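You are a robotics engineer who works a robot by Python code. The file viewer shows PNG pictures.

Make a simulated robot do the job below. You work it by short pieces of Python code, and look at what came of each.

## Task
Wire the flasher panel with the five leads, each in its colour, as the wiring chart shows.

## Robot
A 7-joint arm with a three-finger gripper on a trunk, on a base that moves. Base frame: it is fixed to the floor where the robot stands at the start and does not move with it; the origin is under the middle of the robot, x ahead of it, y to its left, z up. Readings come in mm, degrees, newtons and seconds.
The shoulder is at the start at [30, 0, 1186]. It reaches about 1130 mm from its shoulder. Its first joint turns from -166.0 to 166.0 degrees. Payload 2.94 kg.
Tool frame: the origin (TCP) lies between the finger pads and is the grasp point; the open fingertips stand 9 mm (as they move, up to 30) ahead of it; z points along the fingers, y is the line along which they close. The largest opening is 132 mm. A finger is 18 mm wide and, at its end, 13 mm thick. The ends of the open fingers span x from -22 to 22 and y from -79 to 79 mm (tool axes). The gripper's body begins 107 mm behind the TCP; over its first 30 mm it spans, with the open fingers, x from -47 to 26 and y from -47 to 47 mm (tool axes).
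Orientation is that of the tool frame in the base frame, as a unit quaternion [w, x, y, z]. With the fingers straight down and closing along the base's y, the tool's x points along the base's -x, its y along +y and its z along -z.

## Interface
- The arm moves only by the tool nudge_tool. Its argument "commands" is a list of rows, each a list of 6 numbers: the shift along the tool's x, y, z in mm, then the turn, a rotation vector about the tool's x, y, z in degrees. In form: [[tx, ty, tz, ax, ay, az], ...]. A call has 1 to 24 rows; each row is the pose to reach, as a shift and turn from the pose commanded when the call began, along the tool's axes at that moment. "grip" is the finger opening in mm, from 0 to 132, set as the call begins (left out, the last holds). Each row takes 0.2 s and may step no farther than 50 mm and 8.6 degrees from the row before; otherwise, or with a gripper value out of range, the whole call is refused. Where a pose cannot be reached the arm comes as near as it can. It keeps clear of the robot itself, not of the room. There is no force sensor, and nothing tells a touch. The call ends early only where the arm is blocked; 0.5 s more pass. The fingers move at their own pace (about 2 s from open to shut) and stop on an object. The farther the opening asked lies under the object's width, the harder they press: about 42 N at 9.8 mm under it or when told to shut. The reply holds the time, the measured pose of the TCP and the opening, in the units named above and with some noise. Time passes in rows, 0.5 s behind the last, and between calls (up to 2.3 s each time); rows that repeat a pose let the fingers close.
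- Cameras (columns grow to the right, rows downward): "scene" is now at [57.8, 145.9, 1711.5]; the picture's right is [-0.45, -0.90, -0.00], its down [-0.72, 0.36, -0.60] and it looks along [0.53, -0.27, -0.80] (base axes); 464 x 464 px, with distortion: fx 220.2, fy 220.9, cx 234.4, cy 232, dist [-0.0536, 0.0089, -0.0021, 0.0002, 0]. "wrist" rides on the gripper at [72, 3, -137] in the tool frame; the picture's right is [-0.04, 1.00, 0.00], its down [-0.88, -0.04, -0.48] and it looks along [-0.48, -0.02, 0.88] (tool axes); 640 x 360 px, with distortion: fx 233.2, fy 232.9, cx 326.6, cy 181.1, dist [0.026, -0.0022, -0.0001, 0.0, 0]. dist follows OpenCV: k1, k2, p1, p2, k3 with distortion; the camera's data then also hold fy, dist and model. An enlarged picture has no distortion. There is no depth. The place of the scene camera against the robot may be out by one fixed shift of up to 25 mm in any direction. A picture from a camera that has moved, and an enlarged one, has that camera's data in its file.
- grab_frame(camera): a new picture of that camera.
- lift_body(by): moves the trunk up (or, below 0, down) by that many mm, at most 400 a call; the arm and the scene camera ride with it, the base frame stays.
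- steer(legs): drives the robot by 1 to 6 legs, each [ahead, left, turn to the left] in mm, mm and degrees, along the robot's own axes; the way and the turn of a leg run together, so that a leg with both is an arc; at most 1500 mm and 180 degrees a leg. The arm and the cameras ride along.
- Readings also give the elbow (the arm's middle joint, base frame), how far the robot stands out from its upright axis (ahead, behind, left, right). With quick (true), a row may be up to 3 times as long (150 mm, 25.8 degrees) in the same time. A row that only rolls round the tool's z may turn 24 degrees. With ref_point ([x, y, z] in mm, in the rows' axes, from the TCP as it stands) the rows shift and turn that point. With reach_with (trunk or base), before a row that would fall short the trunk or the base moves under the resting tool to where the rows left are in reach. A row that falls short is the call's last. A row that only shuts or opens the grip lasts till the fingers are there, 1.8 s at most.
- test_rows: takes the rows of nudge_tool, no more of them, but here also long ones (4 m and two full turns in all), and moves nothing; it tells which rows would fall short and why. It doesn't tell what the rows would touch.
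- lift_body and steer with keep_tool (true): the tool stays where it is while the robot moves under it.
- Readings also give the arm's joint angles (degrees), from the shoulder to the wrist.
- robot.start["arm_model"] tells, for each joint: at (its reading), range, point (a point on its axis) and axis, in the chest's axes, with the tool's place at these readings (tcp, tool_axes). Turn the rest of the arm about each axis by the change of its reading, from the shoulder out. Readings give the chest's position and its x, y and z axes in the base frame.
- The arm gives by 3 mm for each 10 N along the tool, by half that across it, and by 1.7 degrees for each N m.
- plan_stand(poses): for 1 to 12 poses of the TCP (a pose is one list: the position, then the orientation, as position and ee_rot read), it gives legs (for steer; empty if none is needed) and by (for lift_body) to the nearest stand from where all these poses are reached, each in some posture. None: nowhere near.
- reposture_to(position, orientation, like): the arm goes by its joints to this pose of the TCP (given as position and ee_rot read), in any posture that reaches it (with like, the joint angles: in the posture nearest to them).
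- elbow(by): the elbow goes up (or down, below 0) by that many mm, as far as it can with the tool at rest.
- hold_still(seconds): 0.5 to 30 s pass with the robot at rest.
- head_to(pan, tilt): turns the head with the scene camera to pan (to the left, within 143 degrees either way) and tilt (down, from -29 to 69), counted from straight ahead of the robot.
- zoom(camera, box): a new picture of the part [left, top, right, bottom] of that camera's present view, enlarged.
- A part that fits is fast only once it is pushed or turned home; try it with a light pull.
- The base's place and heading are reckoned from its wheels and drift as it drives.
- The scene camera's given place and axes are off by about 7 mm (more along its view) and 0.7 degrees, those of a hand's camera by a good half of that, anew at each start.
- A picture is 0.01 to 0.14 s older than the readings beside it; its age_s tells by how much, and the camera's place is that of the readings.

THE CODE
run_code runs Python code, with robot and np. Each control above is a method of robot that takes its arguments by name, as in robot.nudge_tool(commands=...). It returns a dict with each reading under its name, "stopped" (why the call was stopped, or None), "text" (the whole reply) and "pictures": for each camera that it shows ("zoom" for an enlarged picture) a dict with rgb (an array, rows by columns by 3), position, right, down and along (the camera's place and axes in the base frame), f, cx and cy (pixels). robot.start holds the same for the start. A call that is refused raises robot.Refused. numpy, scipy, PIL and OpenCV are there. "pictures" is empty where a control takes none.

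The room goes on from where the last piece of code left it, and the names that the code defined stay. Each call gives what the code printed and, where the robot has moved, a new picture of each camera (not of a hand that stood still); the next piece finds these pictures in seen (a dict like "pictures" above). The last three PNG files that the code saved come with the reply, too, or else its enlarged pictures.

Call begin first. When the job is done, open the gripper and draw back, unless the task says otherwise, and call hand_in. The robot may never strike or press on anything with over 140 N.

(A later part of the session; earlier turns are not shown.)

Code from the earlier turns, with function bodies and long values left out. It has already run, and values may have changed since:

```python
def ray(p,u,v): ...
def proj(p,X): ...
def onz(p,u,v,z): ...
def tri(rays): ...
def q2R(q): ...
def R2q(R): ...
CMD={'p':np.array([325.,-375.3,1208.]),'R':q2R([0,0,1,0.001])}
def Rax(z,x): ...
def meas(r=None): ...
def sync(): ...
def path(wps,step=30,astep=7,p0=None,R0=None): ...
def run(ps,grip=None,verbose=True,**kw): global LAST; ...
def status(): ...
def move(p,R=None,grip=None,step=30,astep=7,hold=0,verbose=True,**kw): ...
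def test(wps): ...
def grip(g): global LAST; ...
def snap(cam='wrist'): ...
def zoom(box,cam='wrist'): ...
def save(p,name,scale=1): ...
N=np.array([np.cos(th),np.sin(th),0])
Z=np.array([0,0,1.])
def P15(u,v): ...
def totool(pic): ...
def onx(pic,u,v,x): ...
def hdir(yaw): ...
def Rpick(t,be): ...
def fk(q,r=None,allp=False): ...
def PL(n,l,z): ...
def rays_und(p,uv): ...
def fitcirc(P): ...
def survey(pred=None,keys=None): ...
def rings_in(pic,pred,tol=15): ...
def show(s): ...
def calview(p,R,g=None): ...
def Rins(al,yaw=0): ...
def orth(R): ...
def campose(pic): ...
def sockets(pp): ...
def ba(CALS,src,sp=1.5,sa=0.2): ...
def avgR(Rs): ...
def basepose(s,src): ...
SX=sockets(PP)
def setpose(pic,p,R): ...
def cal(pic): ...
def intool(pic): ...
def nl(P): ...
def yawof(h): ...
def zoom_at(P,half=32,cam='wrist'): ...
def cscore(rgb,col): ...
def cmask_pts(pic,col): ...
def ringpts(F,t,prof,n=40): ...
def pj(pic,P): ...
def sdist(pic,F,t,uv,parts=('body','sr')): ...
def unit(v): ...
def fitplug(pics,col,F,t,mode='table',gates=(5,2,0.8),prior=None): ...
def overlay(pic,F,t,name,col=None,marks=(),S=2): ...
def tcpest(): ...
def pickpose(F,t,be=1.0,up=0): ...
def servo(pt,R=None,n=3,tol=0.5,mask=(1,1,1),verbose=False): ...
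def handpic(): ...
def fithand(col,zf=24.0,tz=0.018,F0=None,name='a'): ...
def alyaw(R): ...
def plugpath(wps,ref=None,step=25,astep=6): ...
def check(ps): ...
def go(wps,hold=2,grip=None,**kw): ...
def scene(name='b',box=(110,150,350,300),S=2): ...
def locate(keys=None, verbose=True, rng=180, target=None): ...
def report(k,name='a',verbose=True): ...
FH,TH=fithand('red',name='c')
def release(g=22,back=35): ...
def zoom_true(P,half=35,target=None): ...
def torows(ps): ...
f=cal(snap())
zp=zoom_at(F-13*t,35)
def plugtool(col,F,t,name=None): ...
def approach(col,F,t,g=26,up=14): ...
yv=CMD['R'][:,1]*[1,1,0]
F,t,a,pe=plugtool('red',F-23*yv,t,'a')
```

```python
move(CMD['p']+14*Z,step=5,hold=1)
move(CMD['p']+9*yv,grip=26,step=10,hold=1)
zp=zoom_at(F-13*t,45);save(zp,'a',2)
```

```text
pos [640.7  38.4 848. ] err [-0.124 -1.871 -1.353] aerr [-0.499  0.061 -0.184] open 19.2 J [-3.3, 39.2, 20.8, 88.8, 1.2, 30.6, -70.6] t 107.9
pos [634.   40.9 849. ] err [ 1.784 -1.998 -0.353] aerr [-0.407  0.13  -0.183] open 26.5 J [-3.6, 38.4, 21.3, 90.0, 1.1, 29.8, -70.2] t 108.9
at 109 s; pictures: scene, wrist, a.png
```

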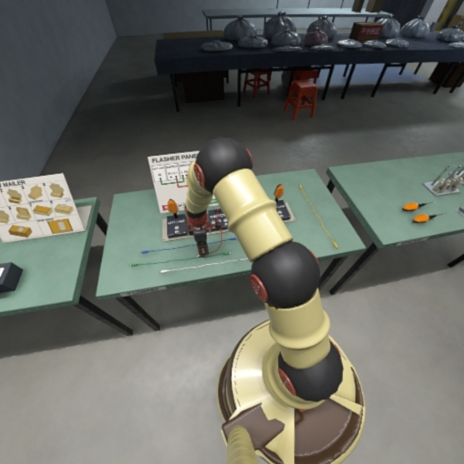

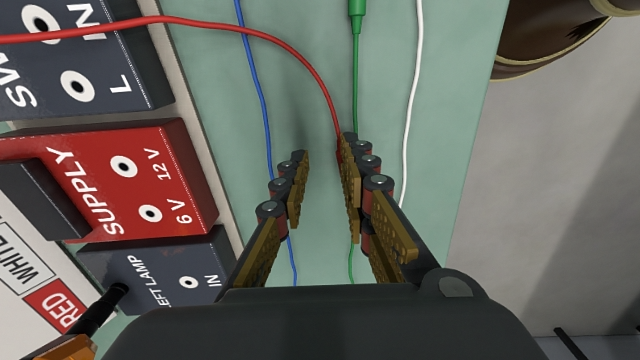

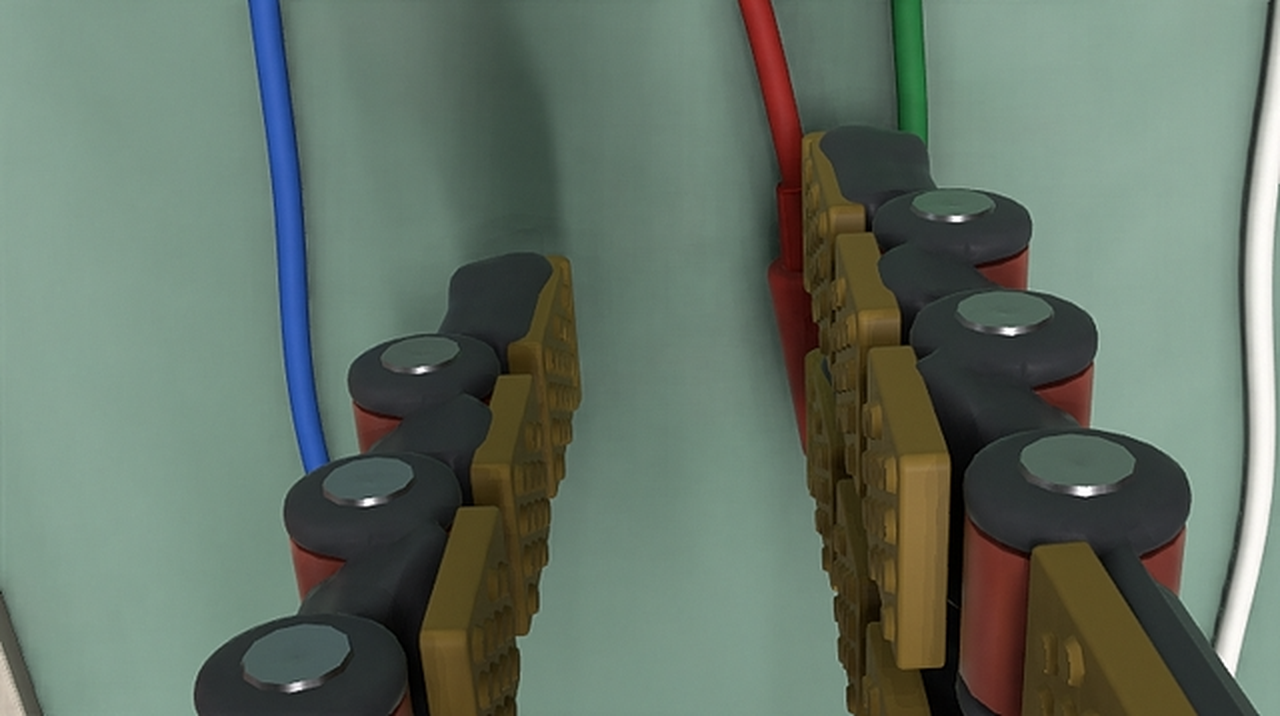

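```python
move(CMD['p']+16*yv+10*Z,grip=34,step=10,hold=1)
F=PL(588,219,806);t=hdir(95)
F,t,a,pe=plugtool('red',F,t,'a')
```

```text
pos [617.6  46.4 859.1] err [ 0.687 -1.168 -0.253] aerr [-0.018 -0.011 -0.115] open 34.2 J [-4.0, 35.7, 22.0, 92.7, 1.9, 28.8, -70.5] t 110.0
fit n [291] rms 0.154
plug [585.659 218.221 806.   ] yaw 96.1 in tool [-22.926   3.453  52.938] [-0.987  0.161  0.016] tcp z 858.55
at 110 s; pictures: scene, wrist, a.png
```

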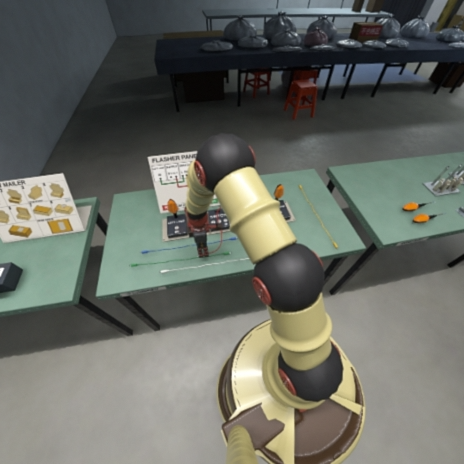

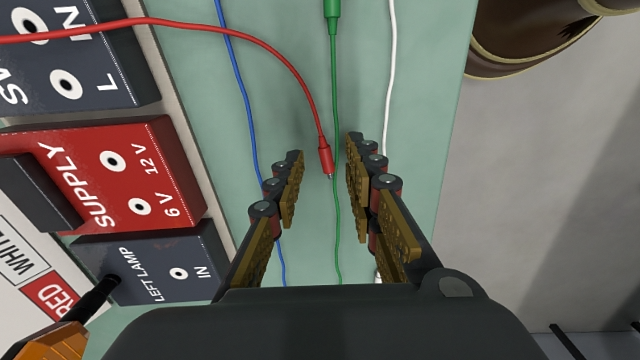

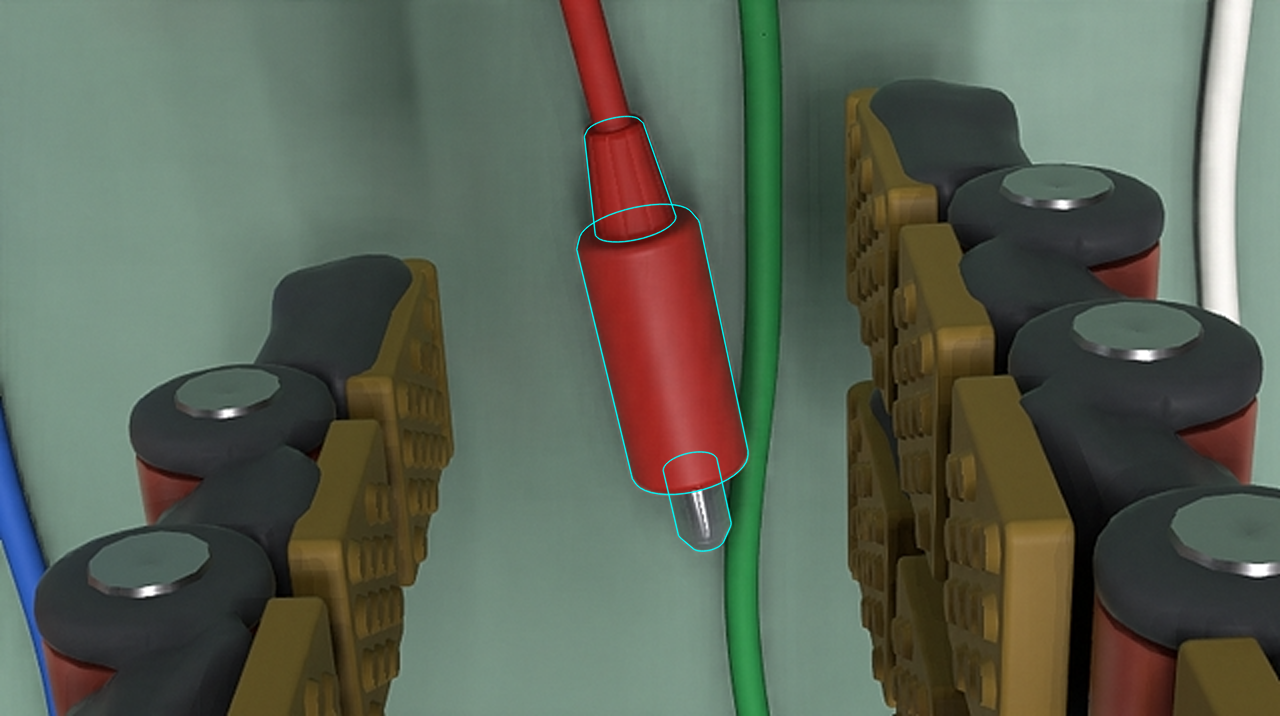

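```python
F,t,pe=approach('red',F,t,g=19,up=16)
move(CMD['p']+(833.5-pe[2])*Z,step=5,hold=1)
F,t,a,pe=plugtool('red',F,t)
grip(8)
h=handpic();save(h,'a',2)
```

```text
fit n [287] rms 0.273
plug [586.37  218.101 806.   ] yaw 96.1 in tool [-25.897  -0.235  38.316] [-1.    -0.001  0.014] tcp z 843.94
fit n [293] rms 0.326
plug [587.027 217.584 806.   ] yaw 96.0 in tool [-24.956  -0.303  35.211] [-1.    -0.001  0.014] tcp z 840.86
pos [617.9  44.6 834.6] err [ 0.068 -1.285 -0.371] aerr [-0.171  0.243 -0.001] open 19.2 J [-3.9, 38.1, 22.8, 91.1, 1.9, 27.6, -79.8] t 112.4
fit n [288] rms 0.372
plug [586.575 218.22  806.   ] yaw 96.1 in tool [-25.231  -0.299  28.442] [-1.    -0.     0.014] tcp z 834.08
pos [617.5  45.  834.8] err [-0.332 -0.885 -0.171] aerr [-0.246  0.331 -0.162] open 11.4 J [-4.0, 38.1, 22.8, 91.1, 1.8, 27.7, -79.7] t 113.4
at 113 s; pictures: scene, wrist, a.png
```

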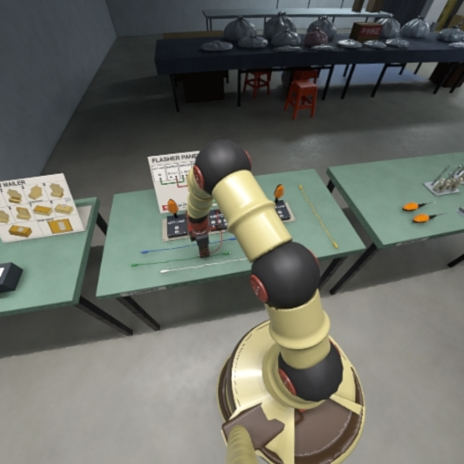

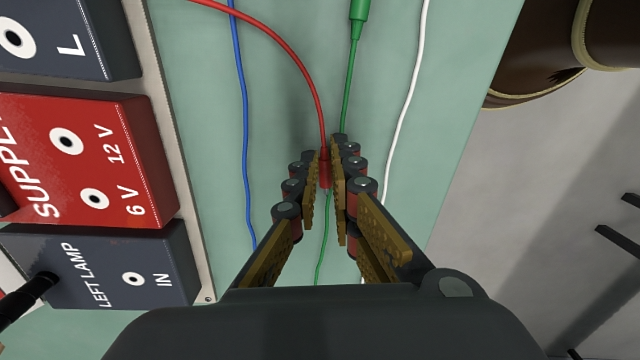

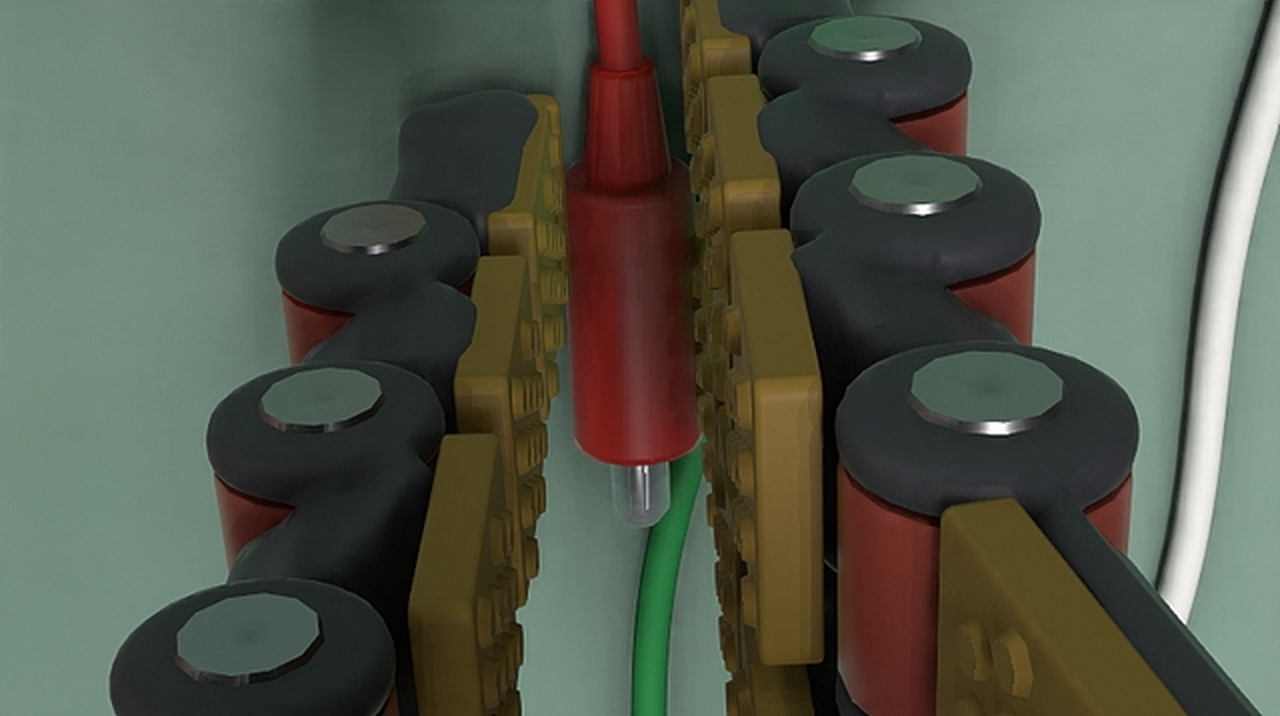

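```python
move(CMD['p']+2*Z,hold=0,verbose=False)
move(CMD['p']+28*N,step=6,hold=0,verbose=False)
move(CMD['p']-2*Z,hold=1)
h=handpic();save(h,'a',2)
```

```text
pos [646.7  38.2 834.9] err [ 1.7   -0.911 -0.071] aerr [-0.246  0.332 -0.248] open 11.4 J [-3.1, 40.9, 21.3, 87.1, 1.6, 30.6, -80.3] t 116.2
at 116 s; pictures: scene, wrist, a.png
```

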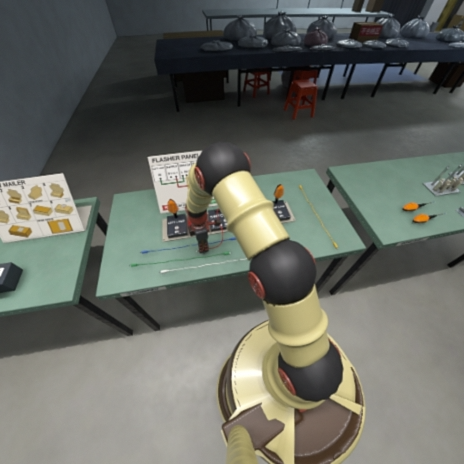

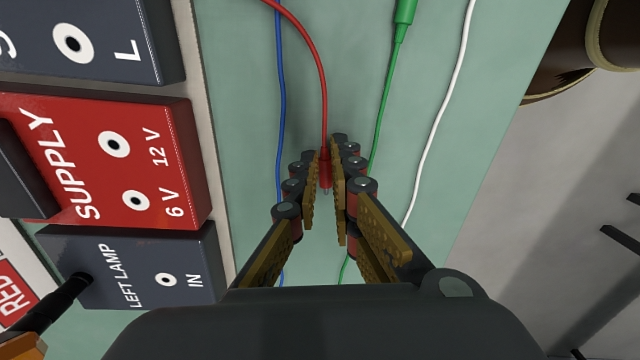

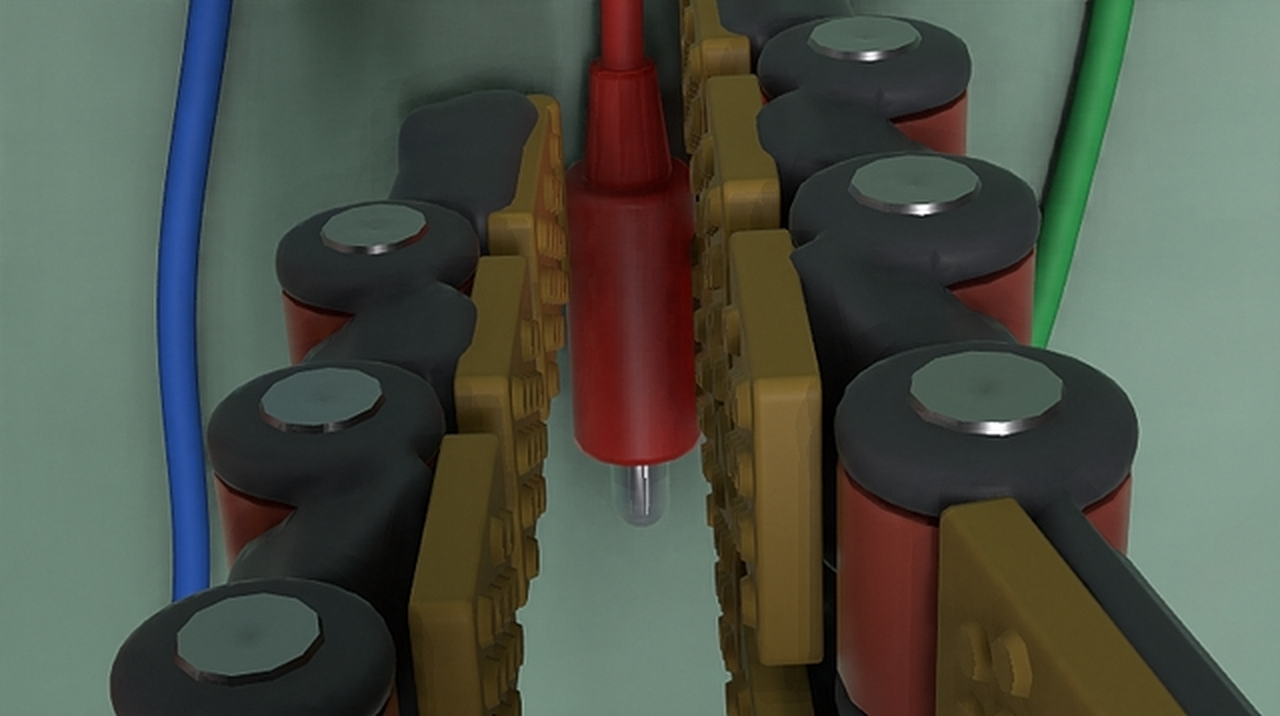

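```python
BE=2.5
ZC=lambda be:829.15+22*np.sin(np.radians(be))
grip(16)
al,yw=alyaw(CMD['R']);R=Rins(90+BE,yw);ref=np.array([-25,0,26.])
p=CMD['p']+CMD['R']@ref-R@ref;p[2]=CMD['p'][2]
move(p,R,hold=0,verbose=False)
pe,Re=tcpest()
move(CMD['p']+(ZC(BE)-0.2-pe[2])*Z,step=3,hold=1)
F=pe+Re@ref;F[2]=806
F,t,a,pe=plugtool('red',F,t,'a')
```

```text
pos [645.8  38.  836. ] err [ 0.8   -1.111  1.029] aerr [-0.16   0.406 -0.161] open 15.6 J [-3.2, 40.9, 21.2, 86.9, 1.5, 30.7, -80.2] t 117.0
pos [644.9  37.8 830.4] err [-0.01  -0.657 -0.961] aerr [-0.473 -0.039 -0.005] open 15.6 J [-2.6, 40.9, 21.7, 87.2, 4.1, 29.5, -83.1] t 118.5
fit n [286] rms 0.356
plug [612.641 217.381 806.   ] yaw 93.9 in tool [-24.707   1.49   24.633] [-0.999 -0.038  0.036] tcp z 829.74
at 119 s; pictures: scene, wrist, a.png
```

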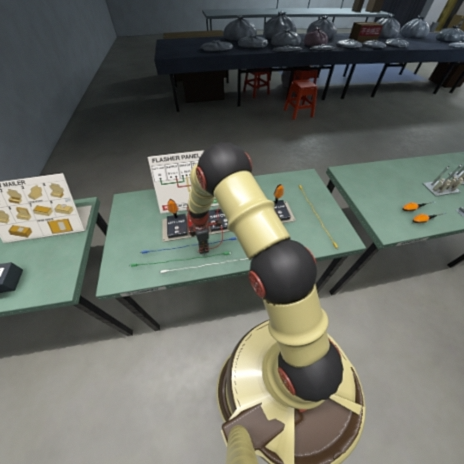

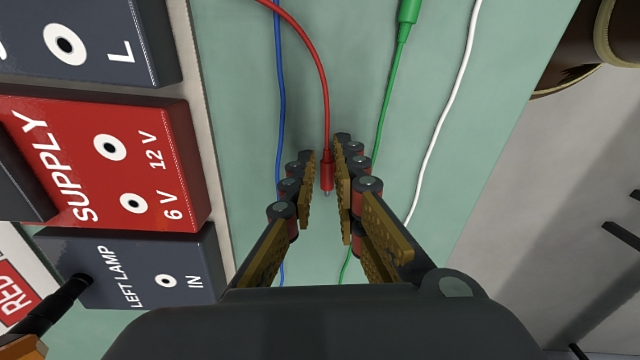

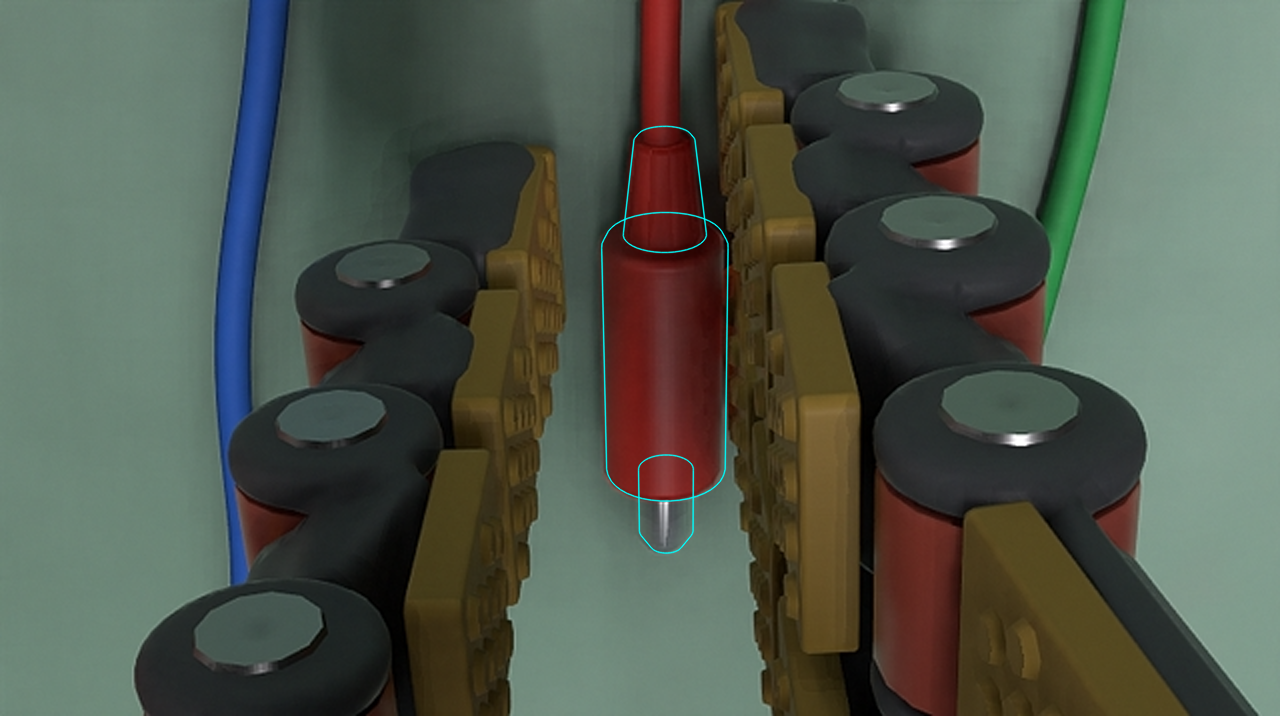

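```python
def take(col,a,tz):
    global FH,TH
    grip(7);grip(0)
    move(CMD['p']+25*Z,step=8,hold=1)
    FH,TH=fithand(col,zf=a[2],tz=tz,F0=np.array([a[0],0,a[2]]),name='c')
take('red',a,0.036);ZF_,TZ_=a[2],0.036
ok=go([(PL(625,200,875),70,-85),(PL(670,180,900),20,-45),(SX['12']+50*Z-15*hdir(-15),6,-15),(SX['12']+30*Z,4,-15)])
if ok:
    FH,TH=fithand('red',ZF_,TZ_,FH,name='c');e=report('12')
zs=scene()
```

```text
pos [645.3  36.8 829.1] err [ 0.39  -1.657 -2.261] aerr [-0.236 -0.137 -0.006] open 11.6 J [-2.3, 40.8, 21.8, 87.3, 4.9, 29.3, -84.0] t 119.5
pos [645.2  37.7 830.8] err [ 0.29  -0.757 -0.561] aerr [-0.234 -0.135 -0.093] open 11.6 J [-2.4, 40.8, 21.7, 87.3, 4.7, 29.4, -83.8] t 120.3
pos [645.4  38.2 856.5] err [ 0.49  -0.257  0.139] aerr [-0.235 -0.133 -0.168] open 11.6 J [-2.4, 38.4, 21.1, 88.3, 4.5, 31.3, -83.5] t 121.5
fit n [285] rms 0.199
in hand [-25.392  -0.184  24.634] [-0.999 -0.027  0.036]
pos [757.   -1.4 890.9] err [ 0.676 -2.105 -0.977] aerr [-0.039  0.277  0.088] open 11.6 J [-14.6, 49.6, 38.3, 82.6, -135.6, 79.1, -6.6] t 126.8
fit n [195] rms 0.237
in hand [-26.912  -0.699  24.633] [-0.999 -0.039  0.036]
rings ['sR', 'sI', '12', 'LL'] corr [ 0.073  0.259 -0.007  0.141 -0.033  0.102] cost 2.2
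tip-hole: fwd 0.97 left 0.34 up 17.43  axis [-2.177  2.172]  true-cmd [ 0.458 -1.104 -1.532]
at 127 s; pictures: scene, wrist, c.png, a.png, b.png
```

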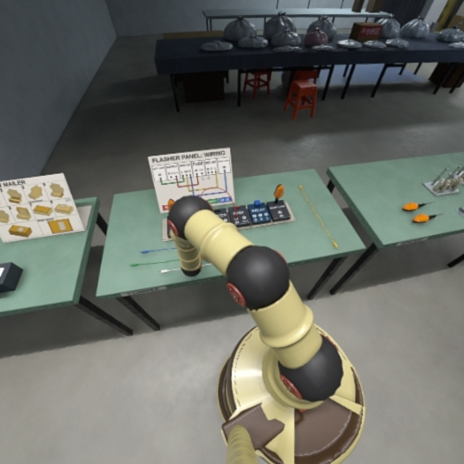

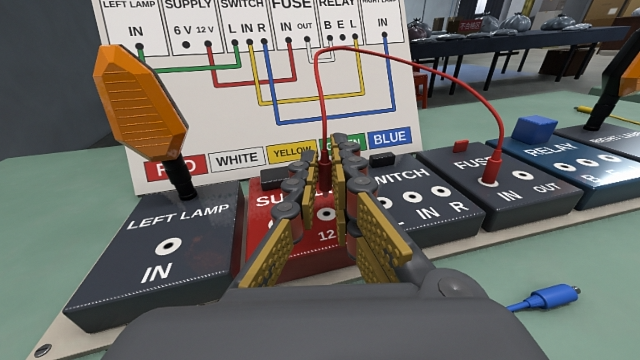

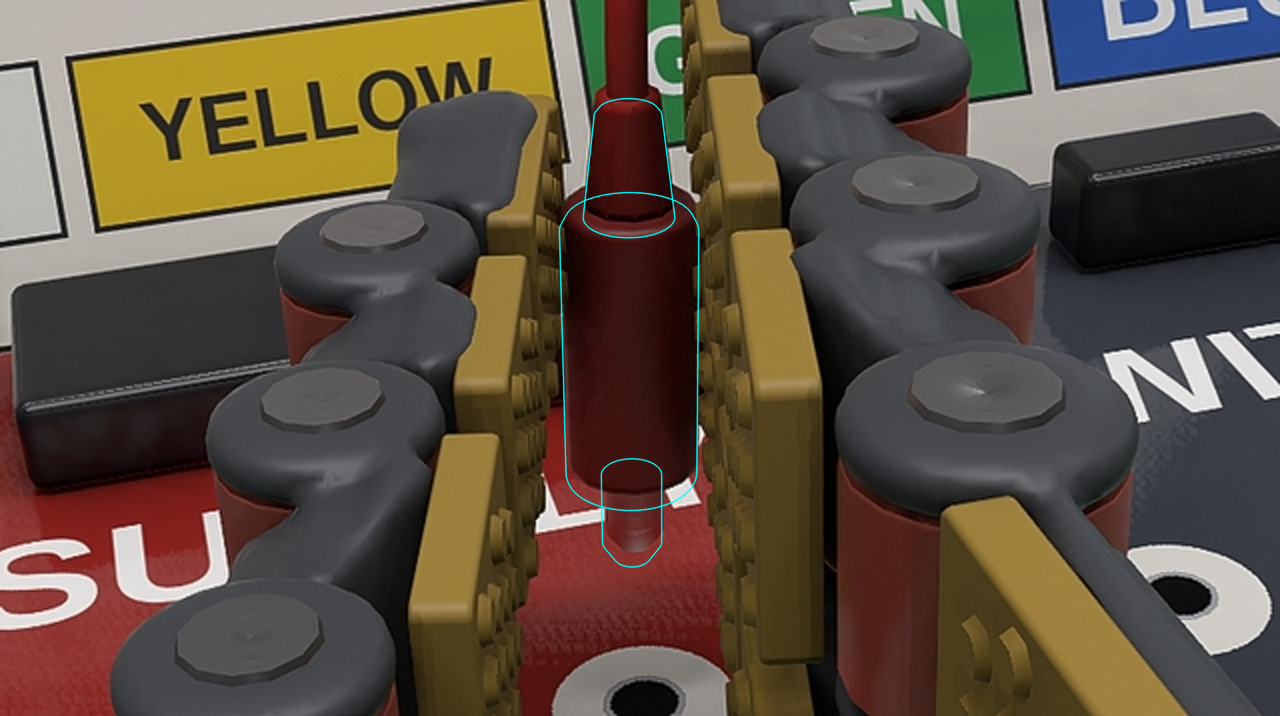

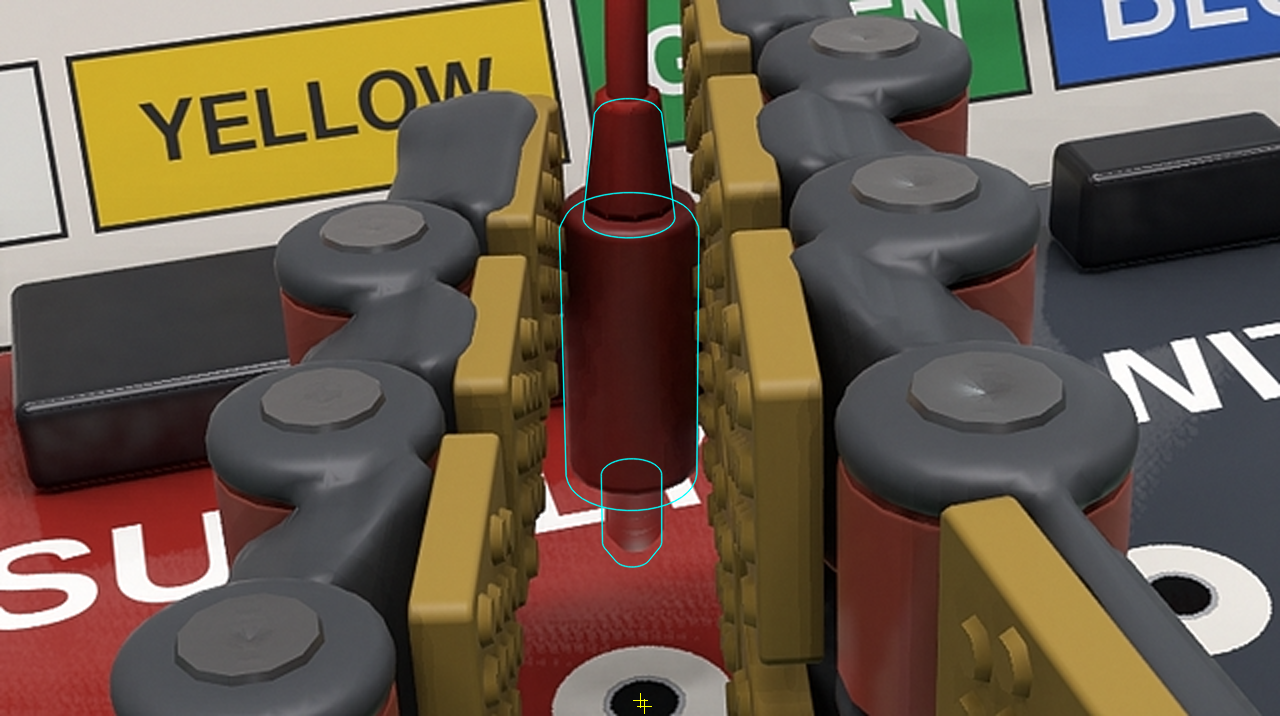

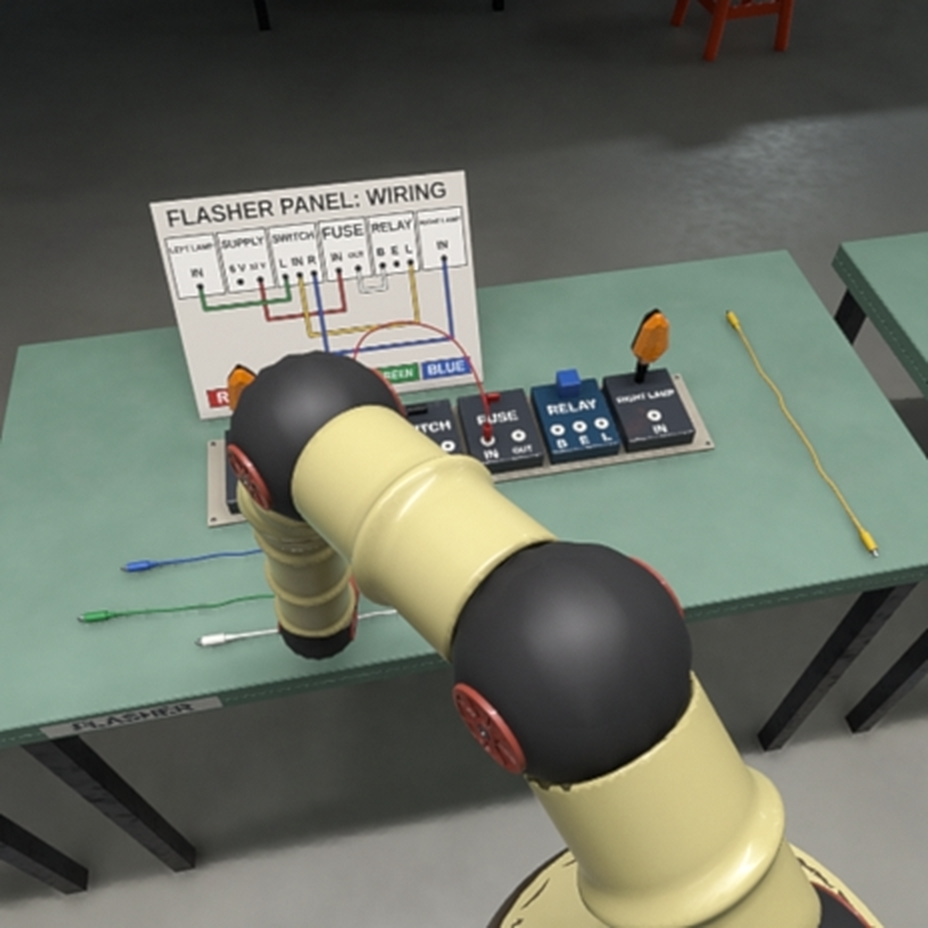

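```python
FH=np.array([-25.39,-0.25,24.63]);TH=unit([-0.999,-0.030,0.036])
def align(k,name='a'):
    e=report(k,None,False)
    move(CMD['p']-e+4*Z,step=8,hold=1,verbose=False);e=report(k,None,False)
    for i,up in enumerate((2.8,2.0,1.6,1.5)):
        if np.hypot(*e[:2])<0.35 and e[2]<2.6: break
        d=-e*[.85,.85,0]; d[2]=min(0,up-e[2])
        move(CMD['p']+d,hold=1,verbose=False);e=report(k,None,False)
    return report(k,name,False)
e=align('12')
```

```text
tip-hole: fwd 1.08 left -0.19 up 18.95  axis [-2.179  1.659]  true-cmd [ 0.458 -1.104 -1.532]
tip-hole: fwd 0.21 left -0.32 up 4.20  axis [-1.743  1.469]  true-cmd [ 0.328 -1.194 -1.499]
tip-hole: fwd -0.56 left 0.28 up 3.06  axis [-1.808  1.462]  true-cmd [ 0.011 -0.632 -1.212]
tip-hole: fwd 0.25 left -0.20 up 1.69  axis [-1.724  1.508]  true-cmd [ 0.119 -1.011 -1.553]
tip-hole: fwd 0.25 left -0.20 up 1.69  axis [-1.724  1.508]  true-cmd [ 0.119 -1.01  -1.553]
at 129 s; pictures: scene, wrist, a.png
```

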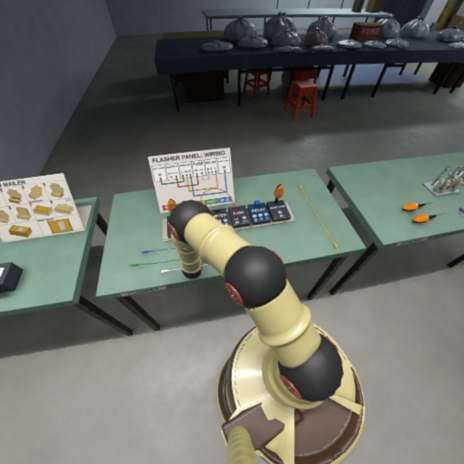

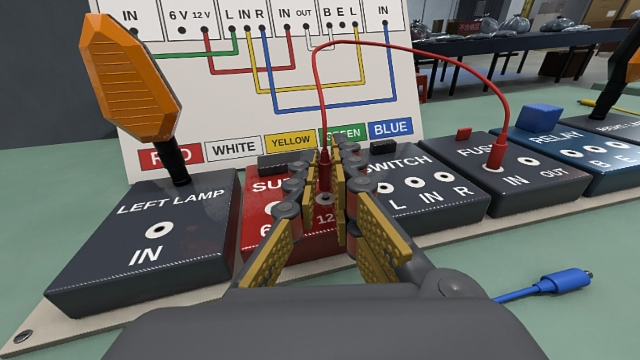

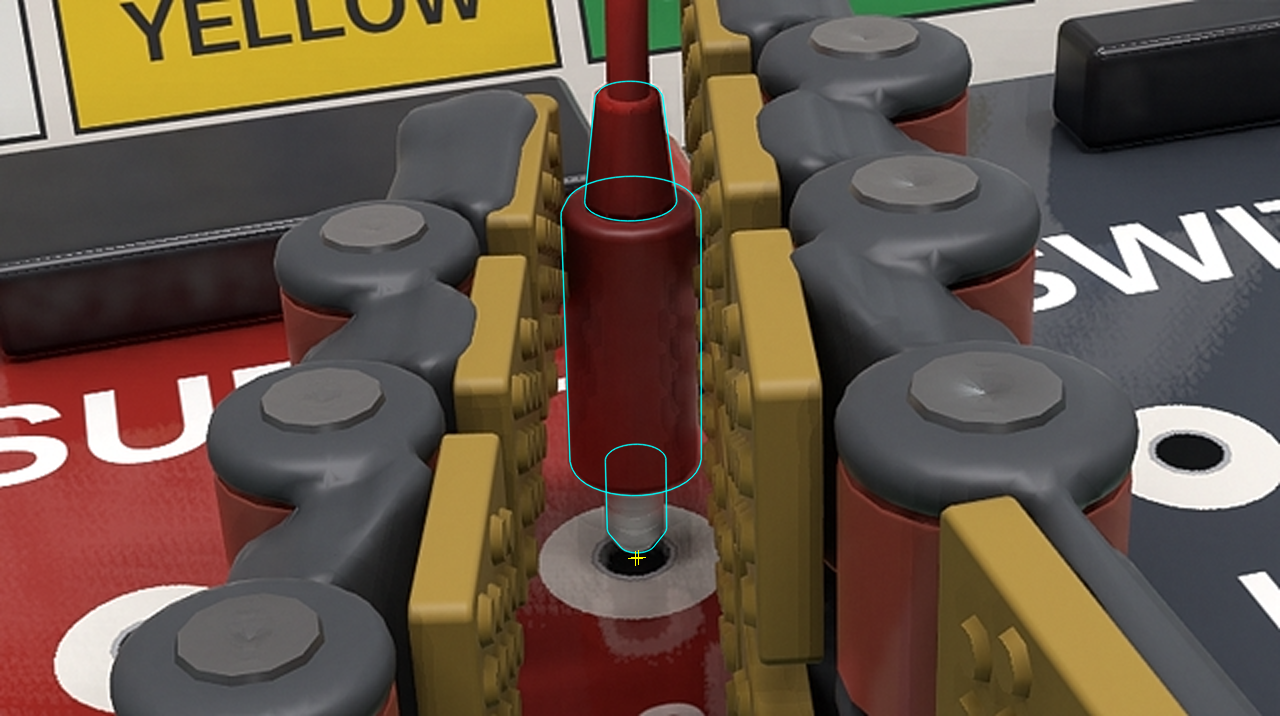

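```python
def lag(k):
    pt,Rt=locate(target=k,verbose=False); return (pt+Rt@FH)[2]-(CMD['p']+CMD['R']@FH)[2],(pt+Rt@(FH+9*TH))-SX[k]
def push(k,maxlag=7.5,name='a'):
    global LAG0
    LAG0,e=lag(k);prev=e[2]
    for i in range(12):
        lg=LAG0 if i==0 else lg
        dz=min(3,max(1,maxlag-(lg-LAG0)+0.3))
        if not move(CMD['p']-dz*Z,hold=1,verbose=False): break
        lg,e=lag(k);print('depth %.2f lag %.2f side %.2f'%(e[2],lg-LAG0,np.hypot(*e[:2])))
        if lg-LAG0>maxlag-0.5: break
        if i==1 and e[2]>-1.0 and lg-LAG0>3: print('not entering');break
    report(k,name,False); return e[2],lg-LAG0
d,lg=push('12')
```

```text
depth 0.76 lag 2.06 side 0.64
depth -0.02 lag 4.29 side 0.33
not entering
tip-hole: fwd 0.09 left 0.31 up -0.02  axis [-1.258  1.529]  true-cmd [-0.008 -0.307  2.545]
at 130 s; pictures: scene, wrist, a.png
```

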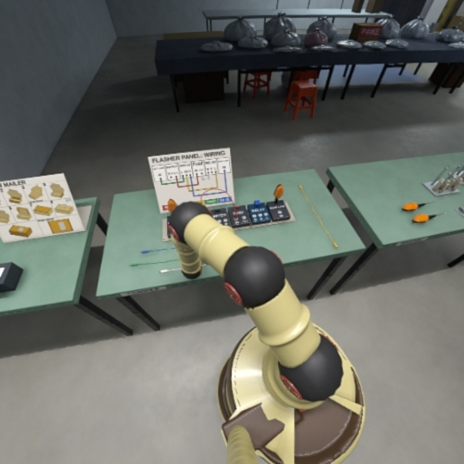

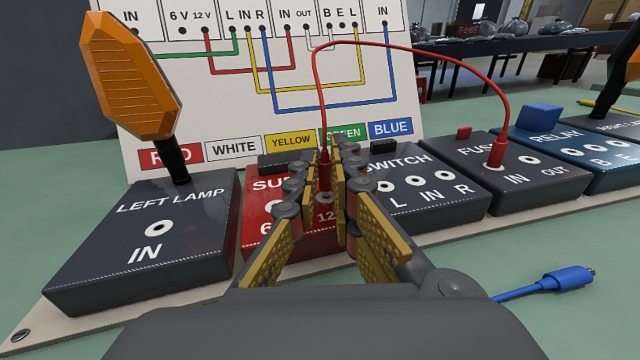

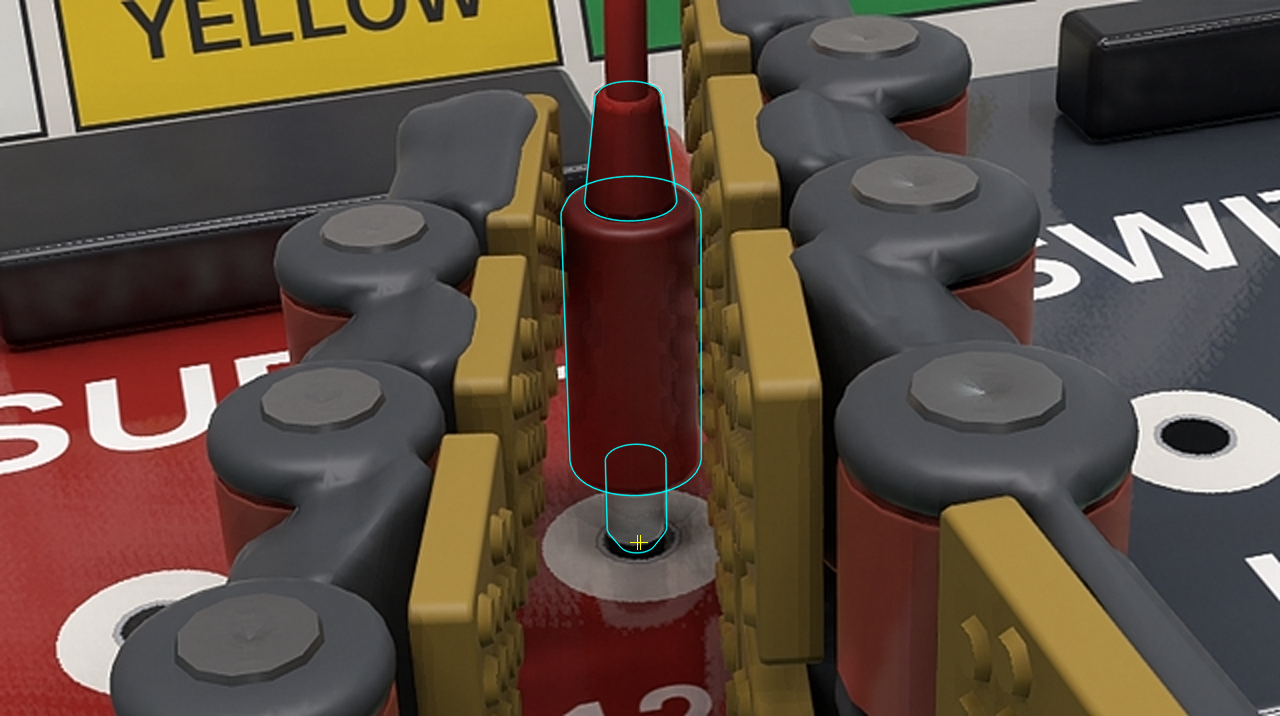

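```python
h=hdir(-15);s=np.cross(Z,h)
move(CMD['p']+2*Z-1.3*h-0.5*s,hold=1,verbose=False);e=report('12','b',False)
move(CMD['p']-2*Z,hold=1,verbose=False);e=report('12','a',False)
```

```text
tip-hole: fwd -0.16 left -0.09 up -2.17  axis [-1.743  1.554]  true-cmd [ 1.185 -0.957 -1.41 ]
tip-hole: fwd -0.15 left -0.11 up -2.18  axis [-1.383  1.595]  true-cmd [ 0.981 -0.868  0.437]
at 131 s; pictures: scene, wrist, b.png, a.png
```

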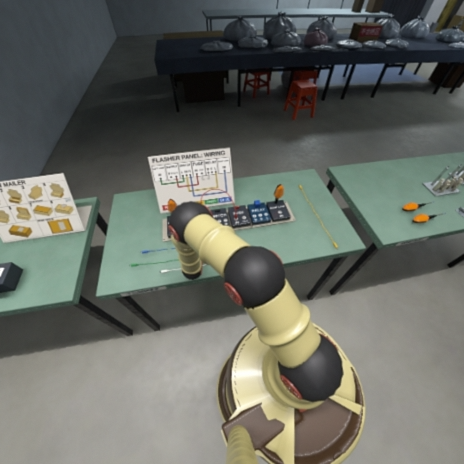

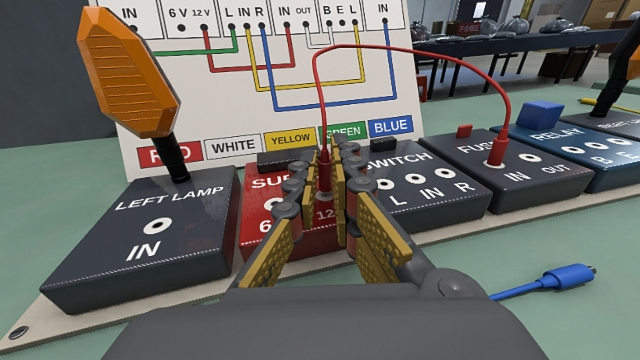

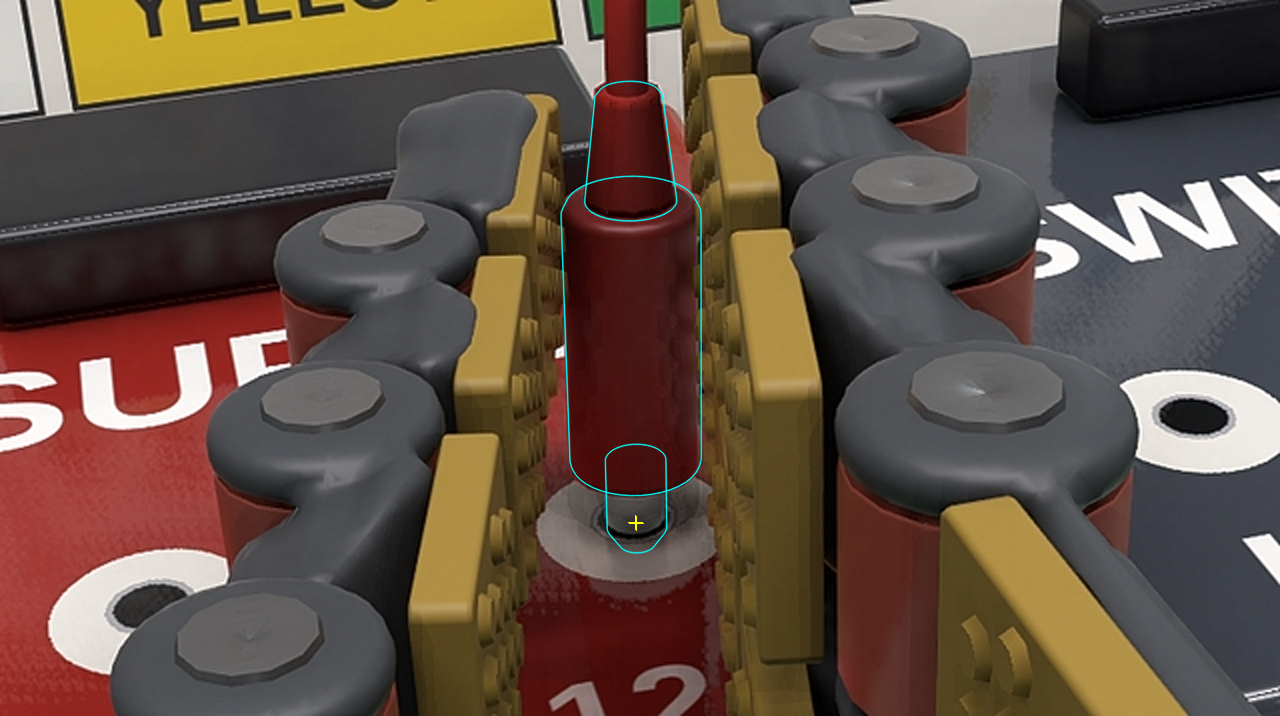

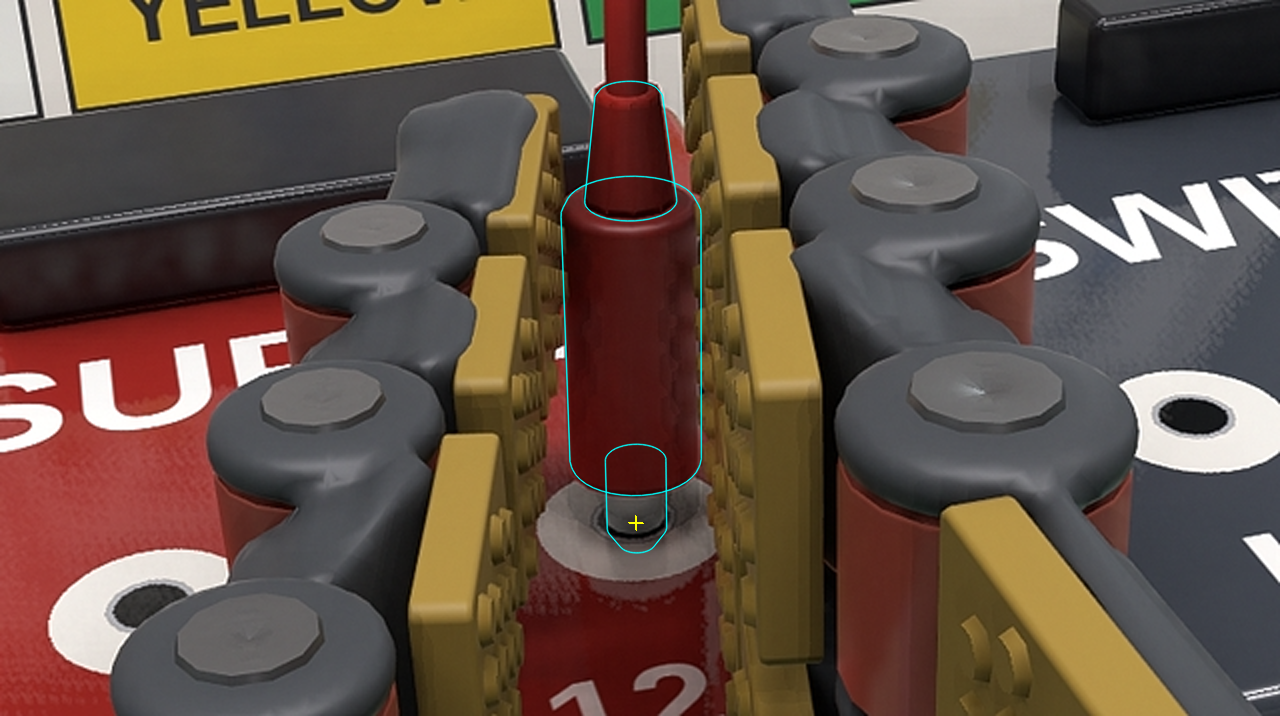

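```python
def pushon(k,maxlag=7.5,name='a'):
    lg,e=lag(k)
    for i in range(12):
        dz=min(3,max(1,maxlag-(lg-LAG0)+0.3))
        if not move(CMD['p']-dz*Z,hold=1,verbose=False): break
        lg,e=lag(k);print('depth %.2f lag %.2f side %.2f'%(e[2],lg-LAG0,np.hypot(*e[:2])))
        if lg-LAG0>maxlag-0.5: break
    report(k,name,False); return e[2],lg-LAG0
move(CMD['p']+0.8*h,hold=0,verbose=False)
d,lg=pushon('12')
```

```text
depth -3.13 lag 4.18 side 0.17
depth -6.66 lag 3.65 side 0.26
depth -7.63 lag 5.68 side 0.23
depth -7.69 lag 7.74 side 0.23
tip-hole: fwd -0.05 left 0.23 up -7.69  axis [-0.833  1.588]  true-cmd [ 0.251 -0.035  5.829]
at 133 s; pictures: scene, wrist, a.png
```

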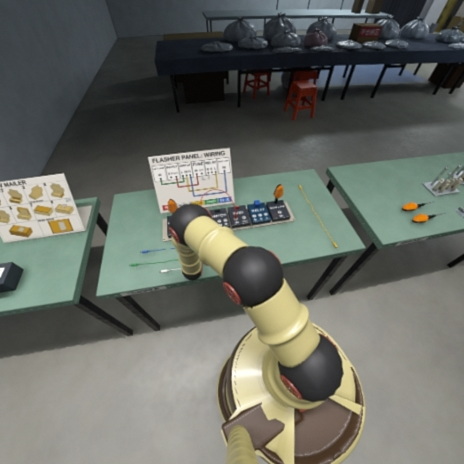

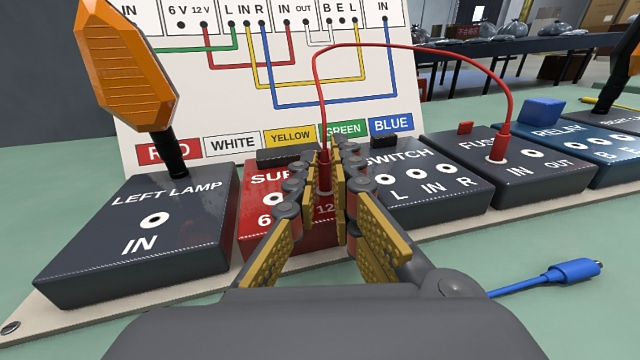

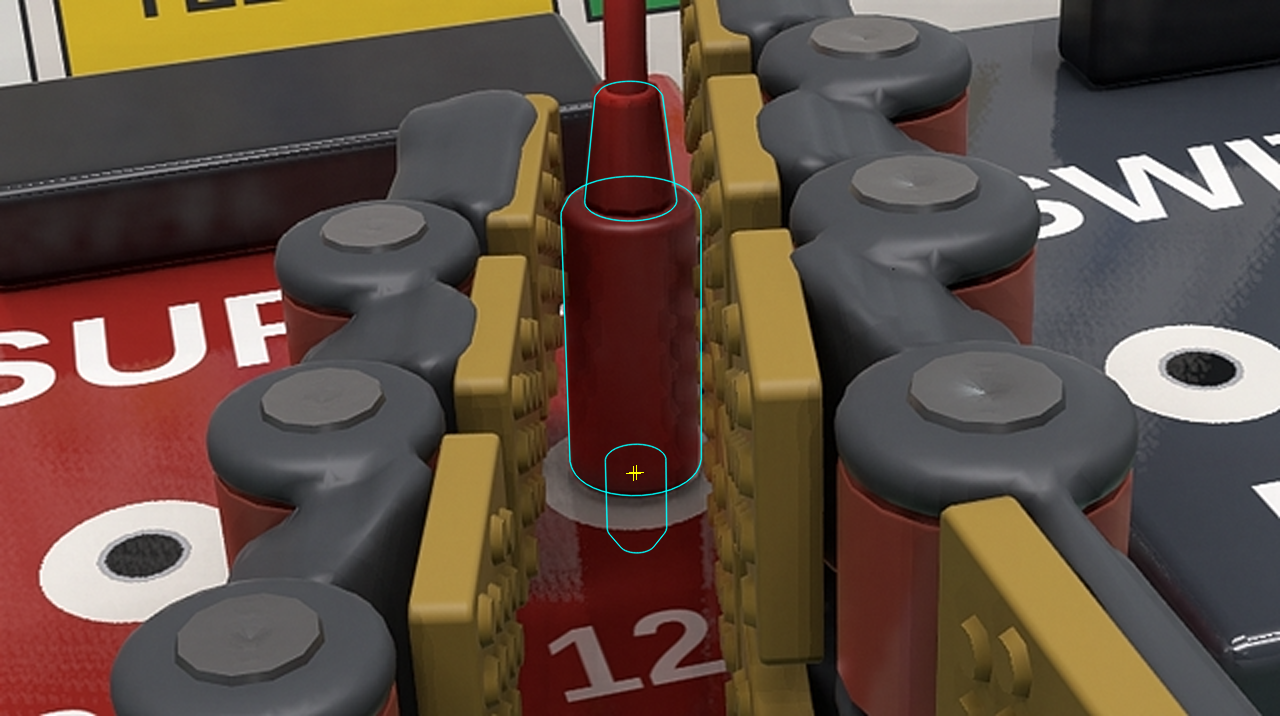

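```python
def pulltest(k,pull=1.3):
    lg,e0=lag(k)
    move(CMD['p']+(lg-LAG0)*Z,step=4,hold=0,verbose=False)
    move(CMD['p']+pull*Z,hold=1,verbose=False)
    lg,e=lag(k);print('pull: depth %.2f -> %.2f lag %.2f'%(e0[2],e[2],lg-LAG0))
    move(CMD['p']-(pull+0.5)*Z,hold=1,verbose=False)
    return e[2]-e0[2]
if pulltest('12')<0.5:
    release()
    za=zoom_true(SX['12']+15*Z,30,'12')
    go([(SX['12']-70*hdir(-25)+45*Z,8,-25),(SX['12']-80*hdir(-50)+45*Z,6,-50)],grip=50)
    zb=zoom_true(SX['12']+15*Z,30,'12')
    overlay(za,SX['12']+0.7*Z,-Z,'a',marks=[SX['12']]);overlay(zb,SX['12']+0.7*Z,-Z,'b',marks=[SX['12']])
```

```text
pull: depth -7.69 -> -7.57 lag -1.18
pos [756.6   0.8 863.6] err [ 1.53  -0.276 -0.984] aerr [-0.12  -0.036  0.085] open 22.5 J [-14.6, 53.3, 38.6, 79.7, -135.9, 80.2, -5.7] t 136.2
pos [725.2  17.4 874.2] err [ 0.741 -0.645 -1.884] aerr [-0.155  0.14   0.168] open 22.5 J [-17.4, 50.1, 40.5, 83.5, -133.4, 82.2, -4.2] t 138.1
rings ['rL', 'rE', 'rB', 'fO', 'sR', 'sI', 'LL'] corr [ 0.451 -0.302  0.176  0.044 -0.037  0.024] cost 1.2
pos [732.2  80.5 906.7] err [ 0.849 -0.451 -0.936] aerr [-0.105  0.192 -0.24 ] open 49.5 J [-28.7, 61.9, 24.9, 63.8, -84.6, 86.1, -29.3] t 140.1
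rings ['fO', '6'] corr [ 0.059  0.227  0.06   0.001 -0.003 -0.011] cost 0.0
at 140 s; pictures: scene, wrist, a.png, b.png
```

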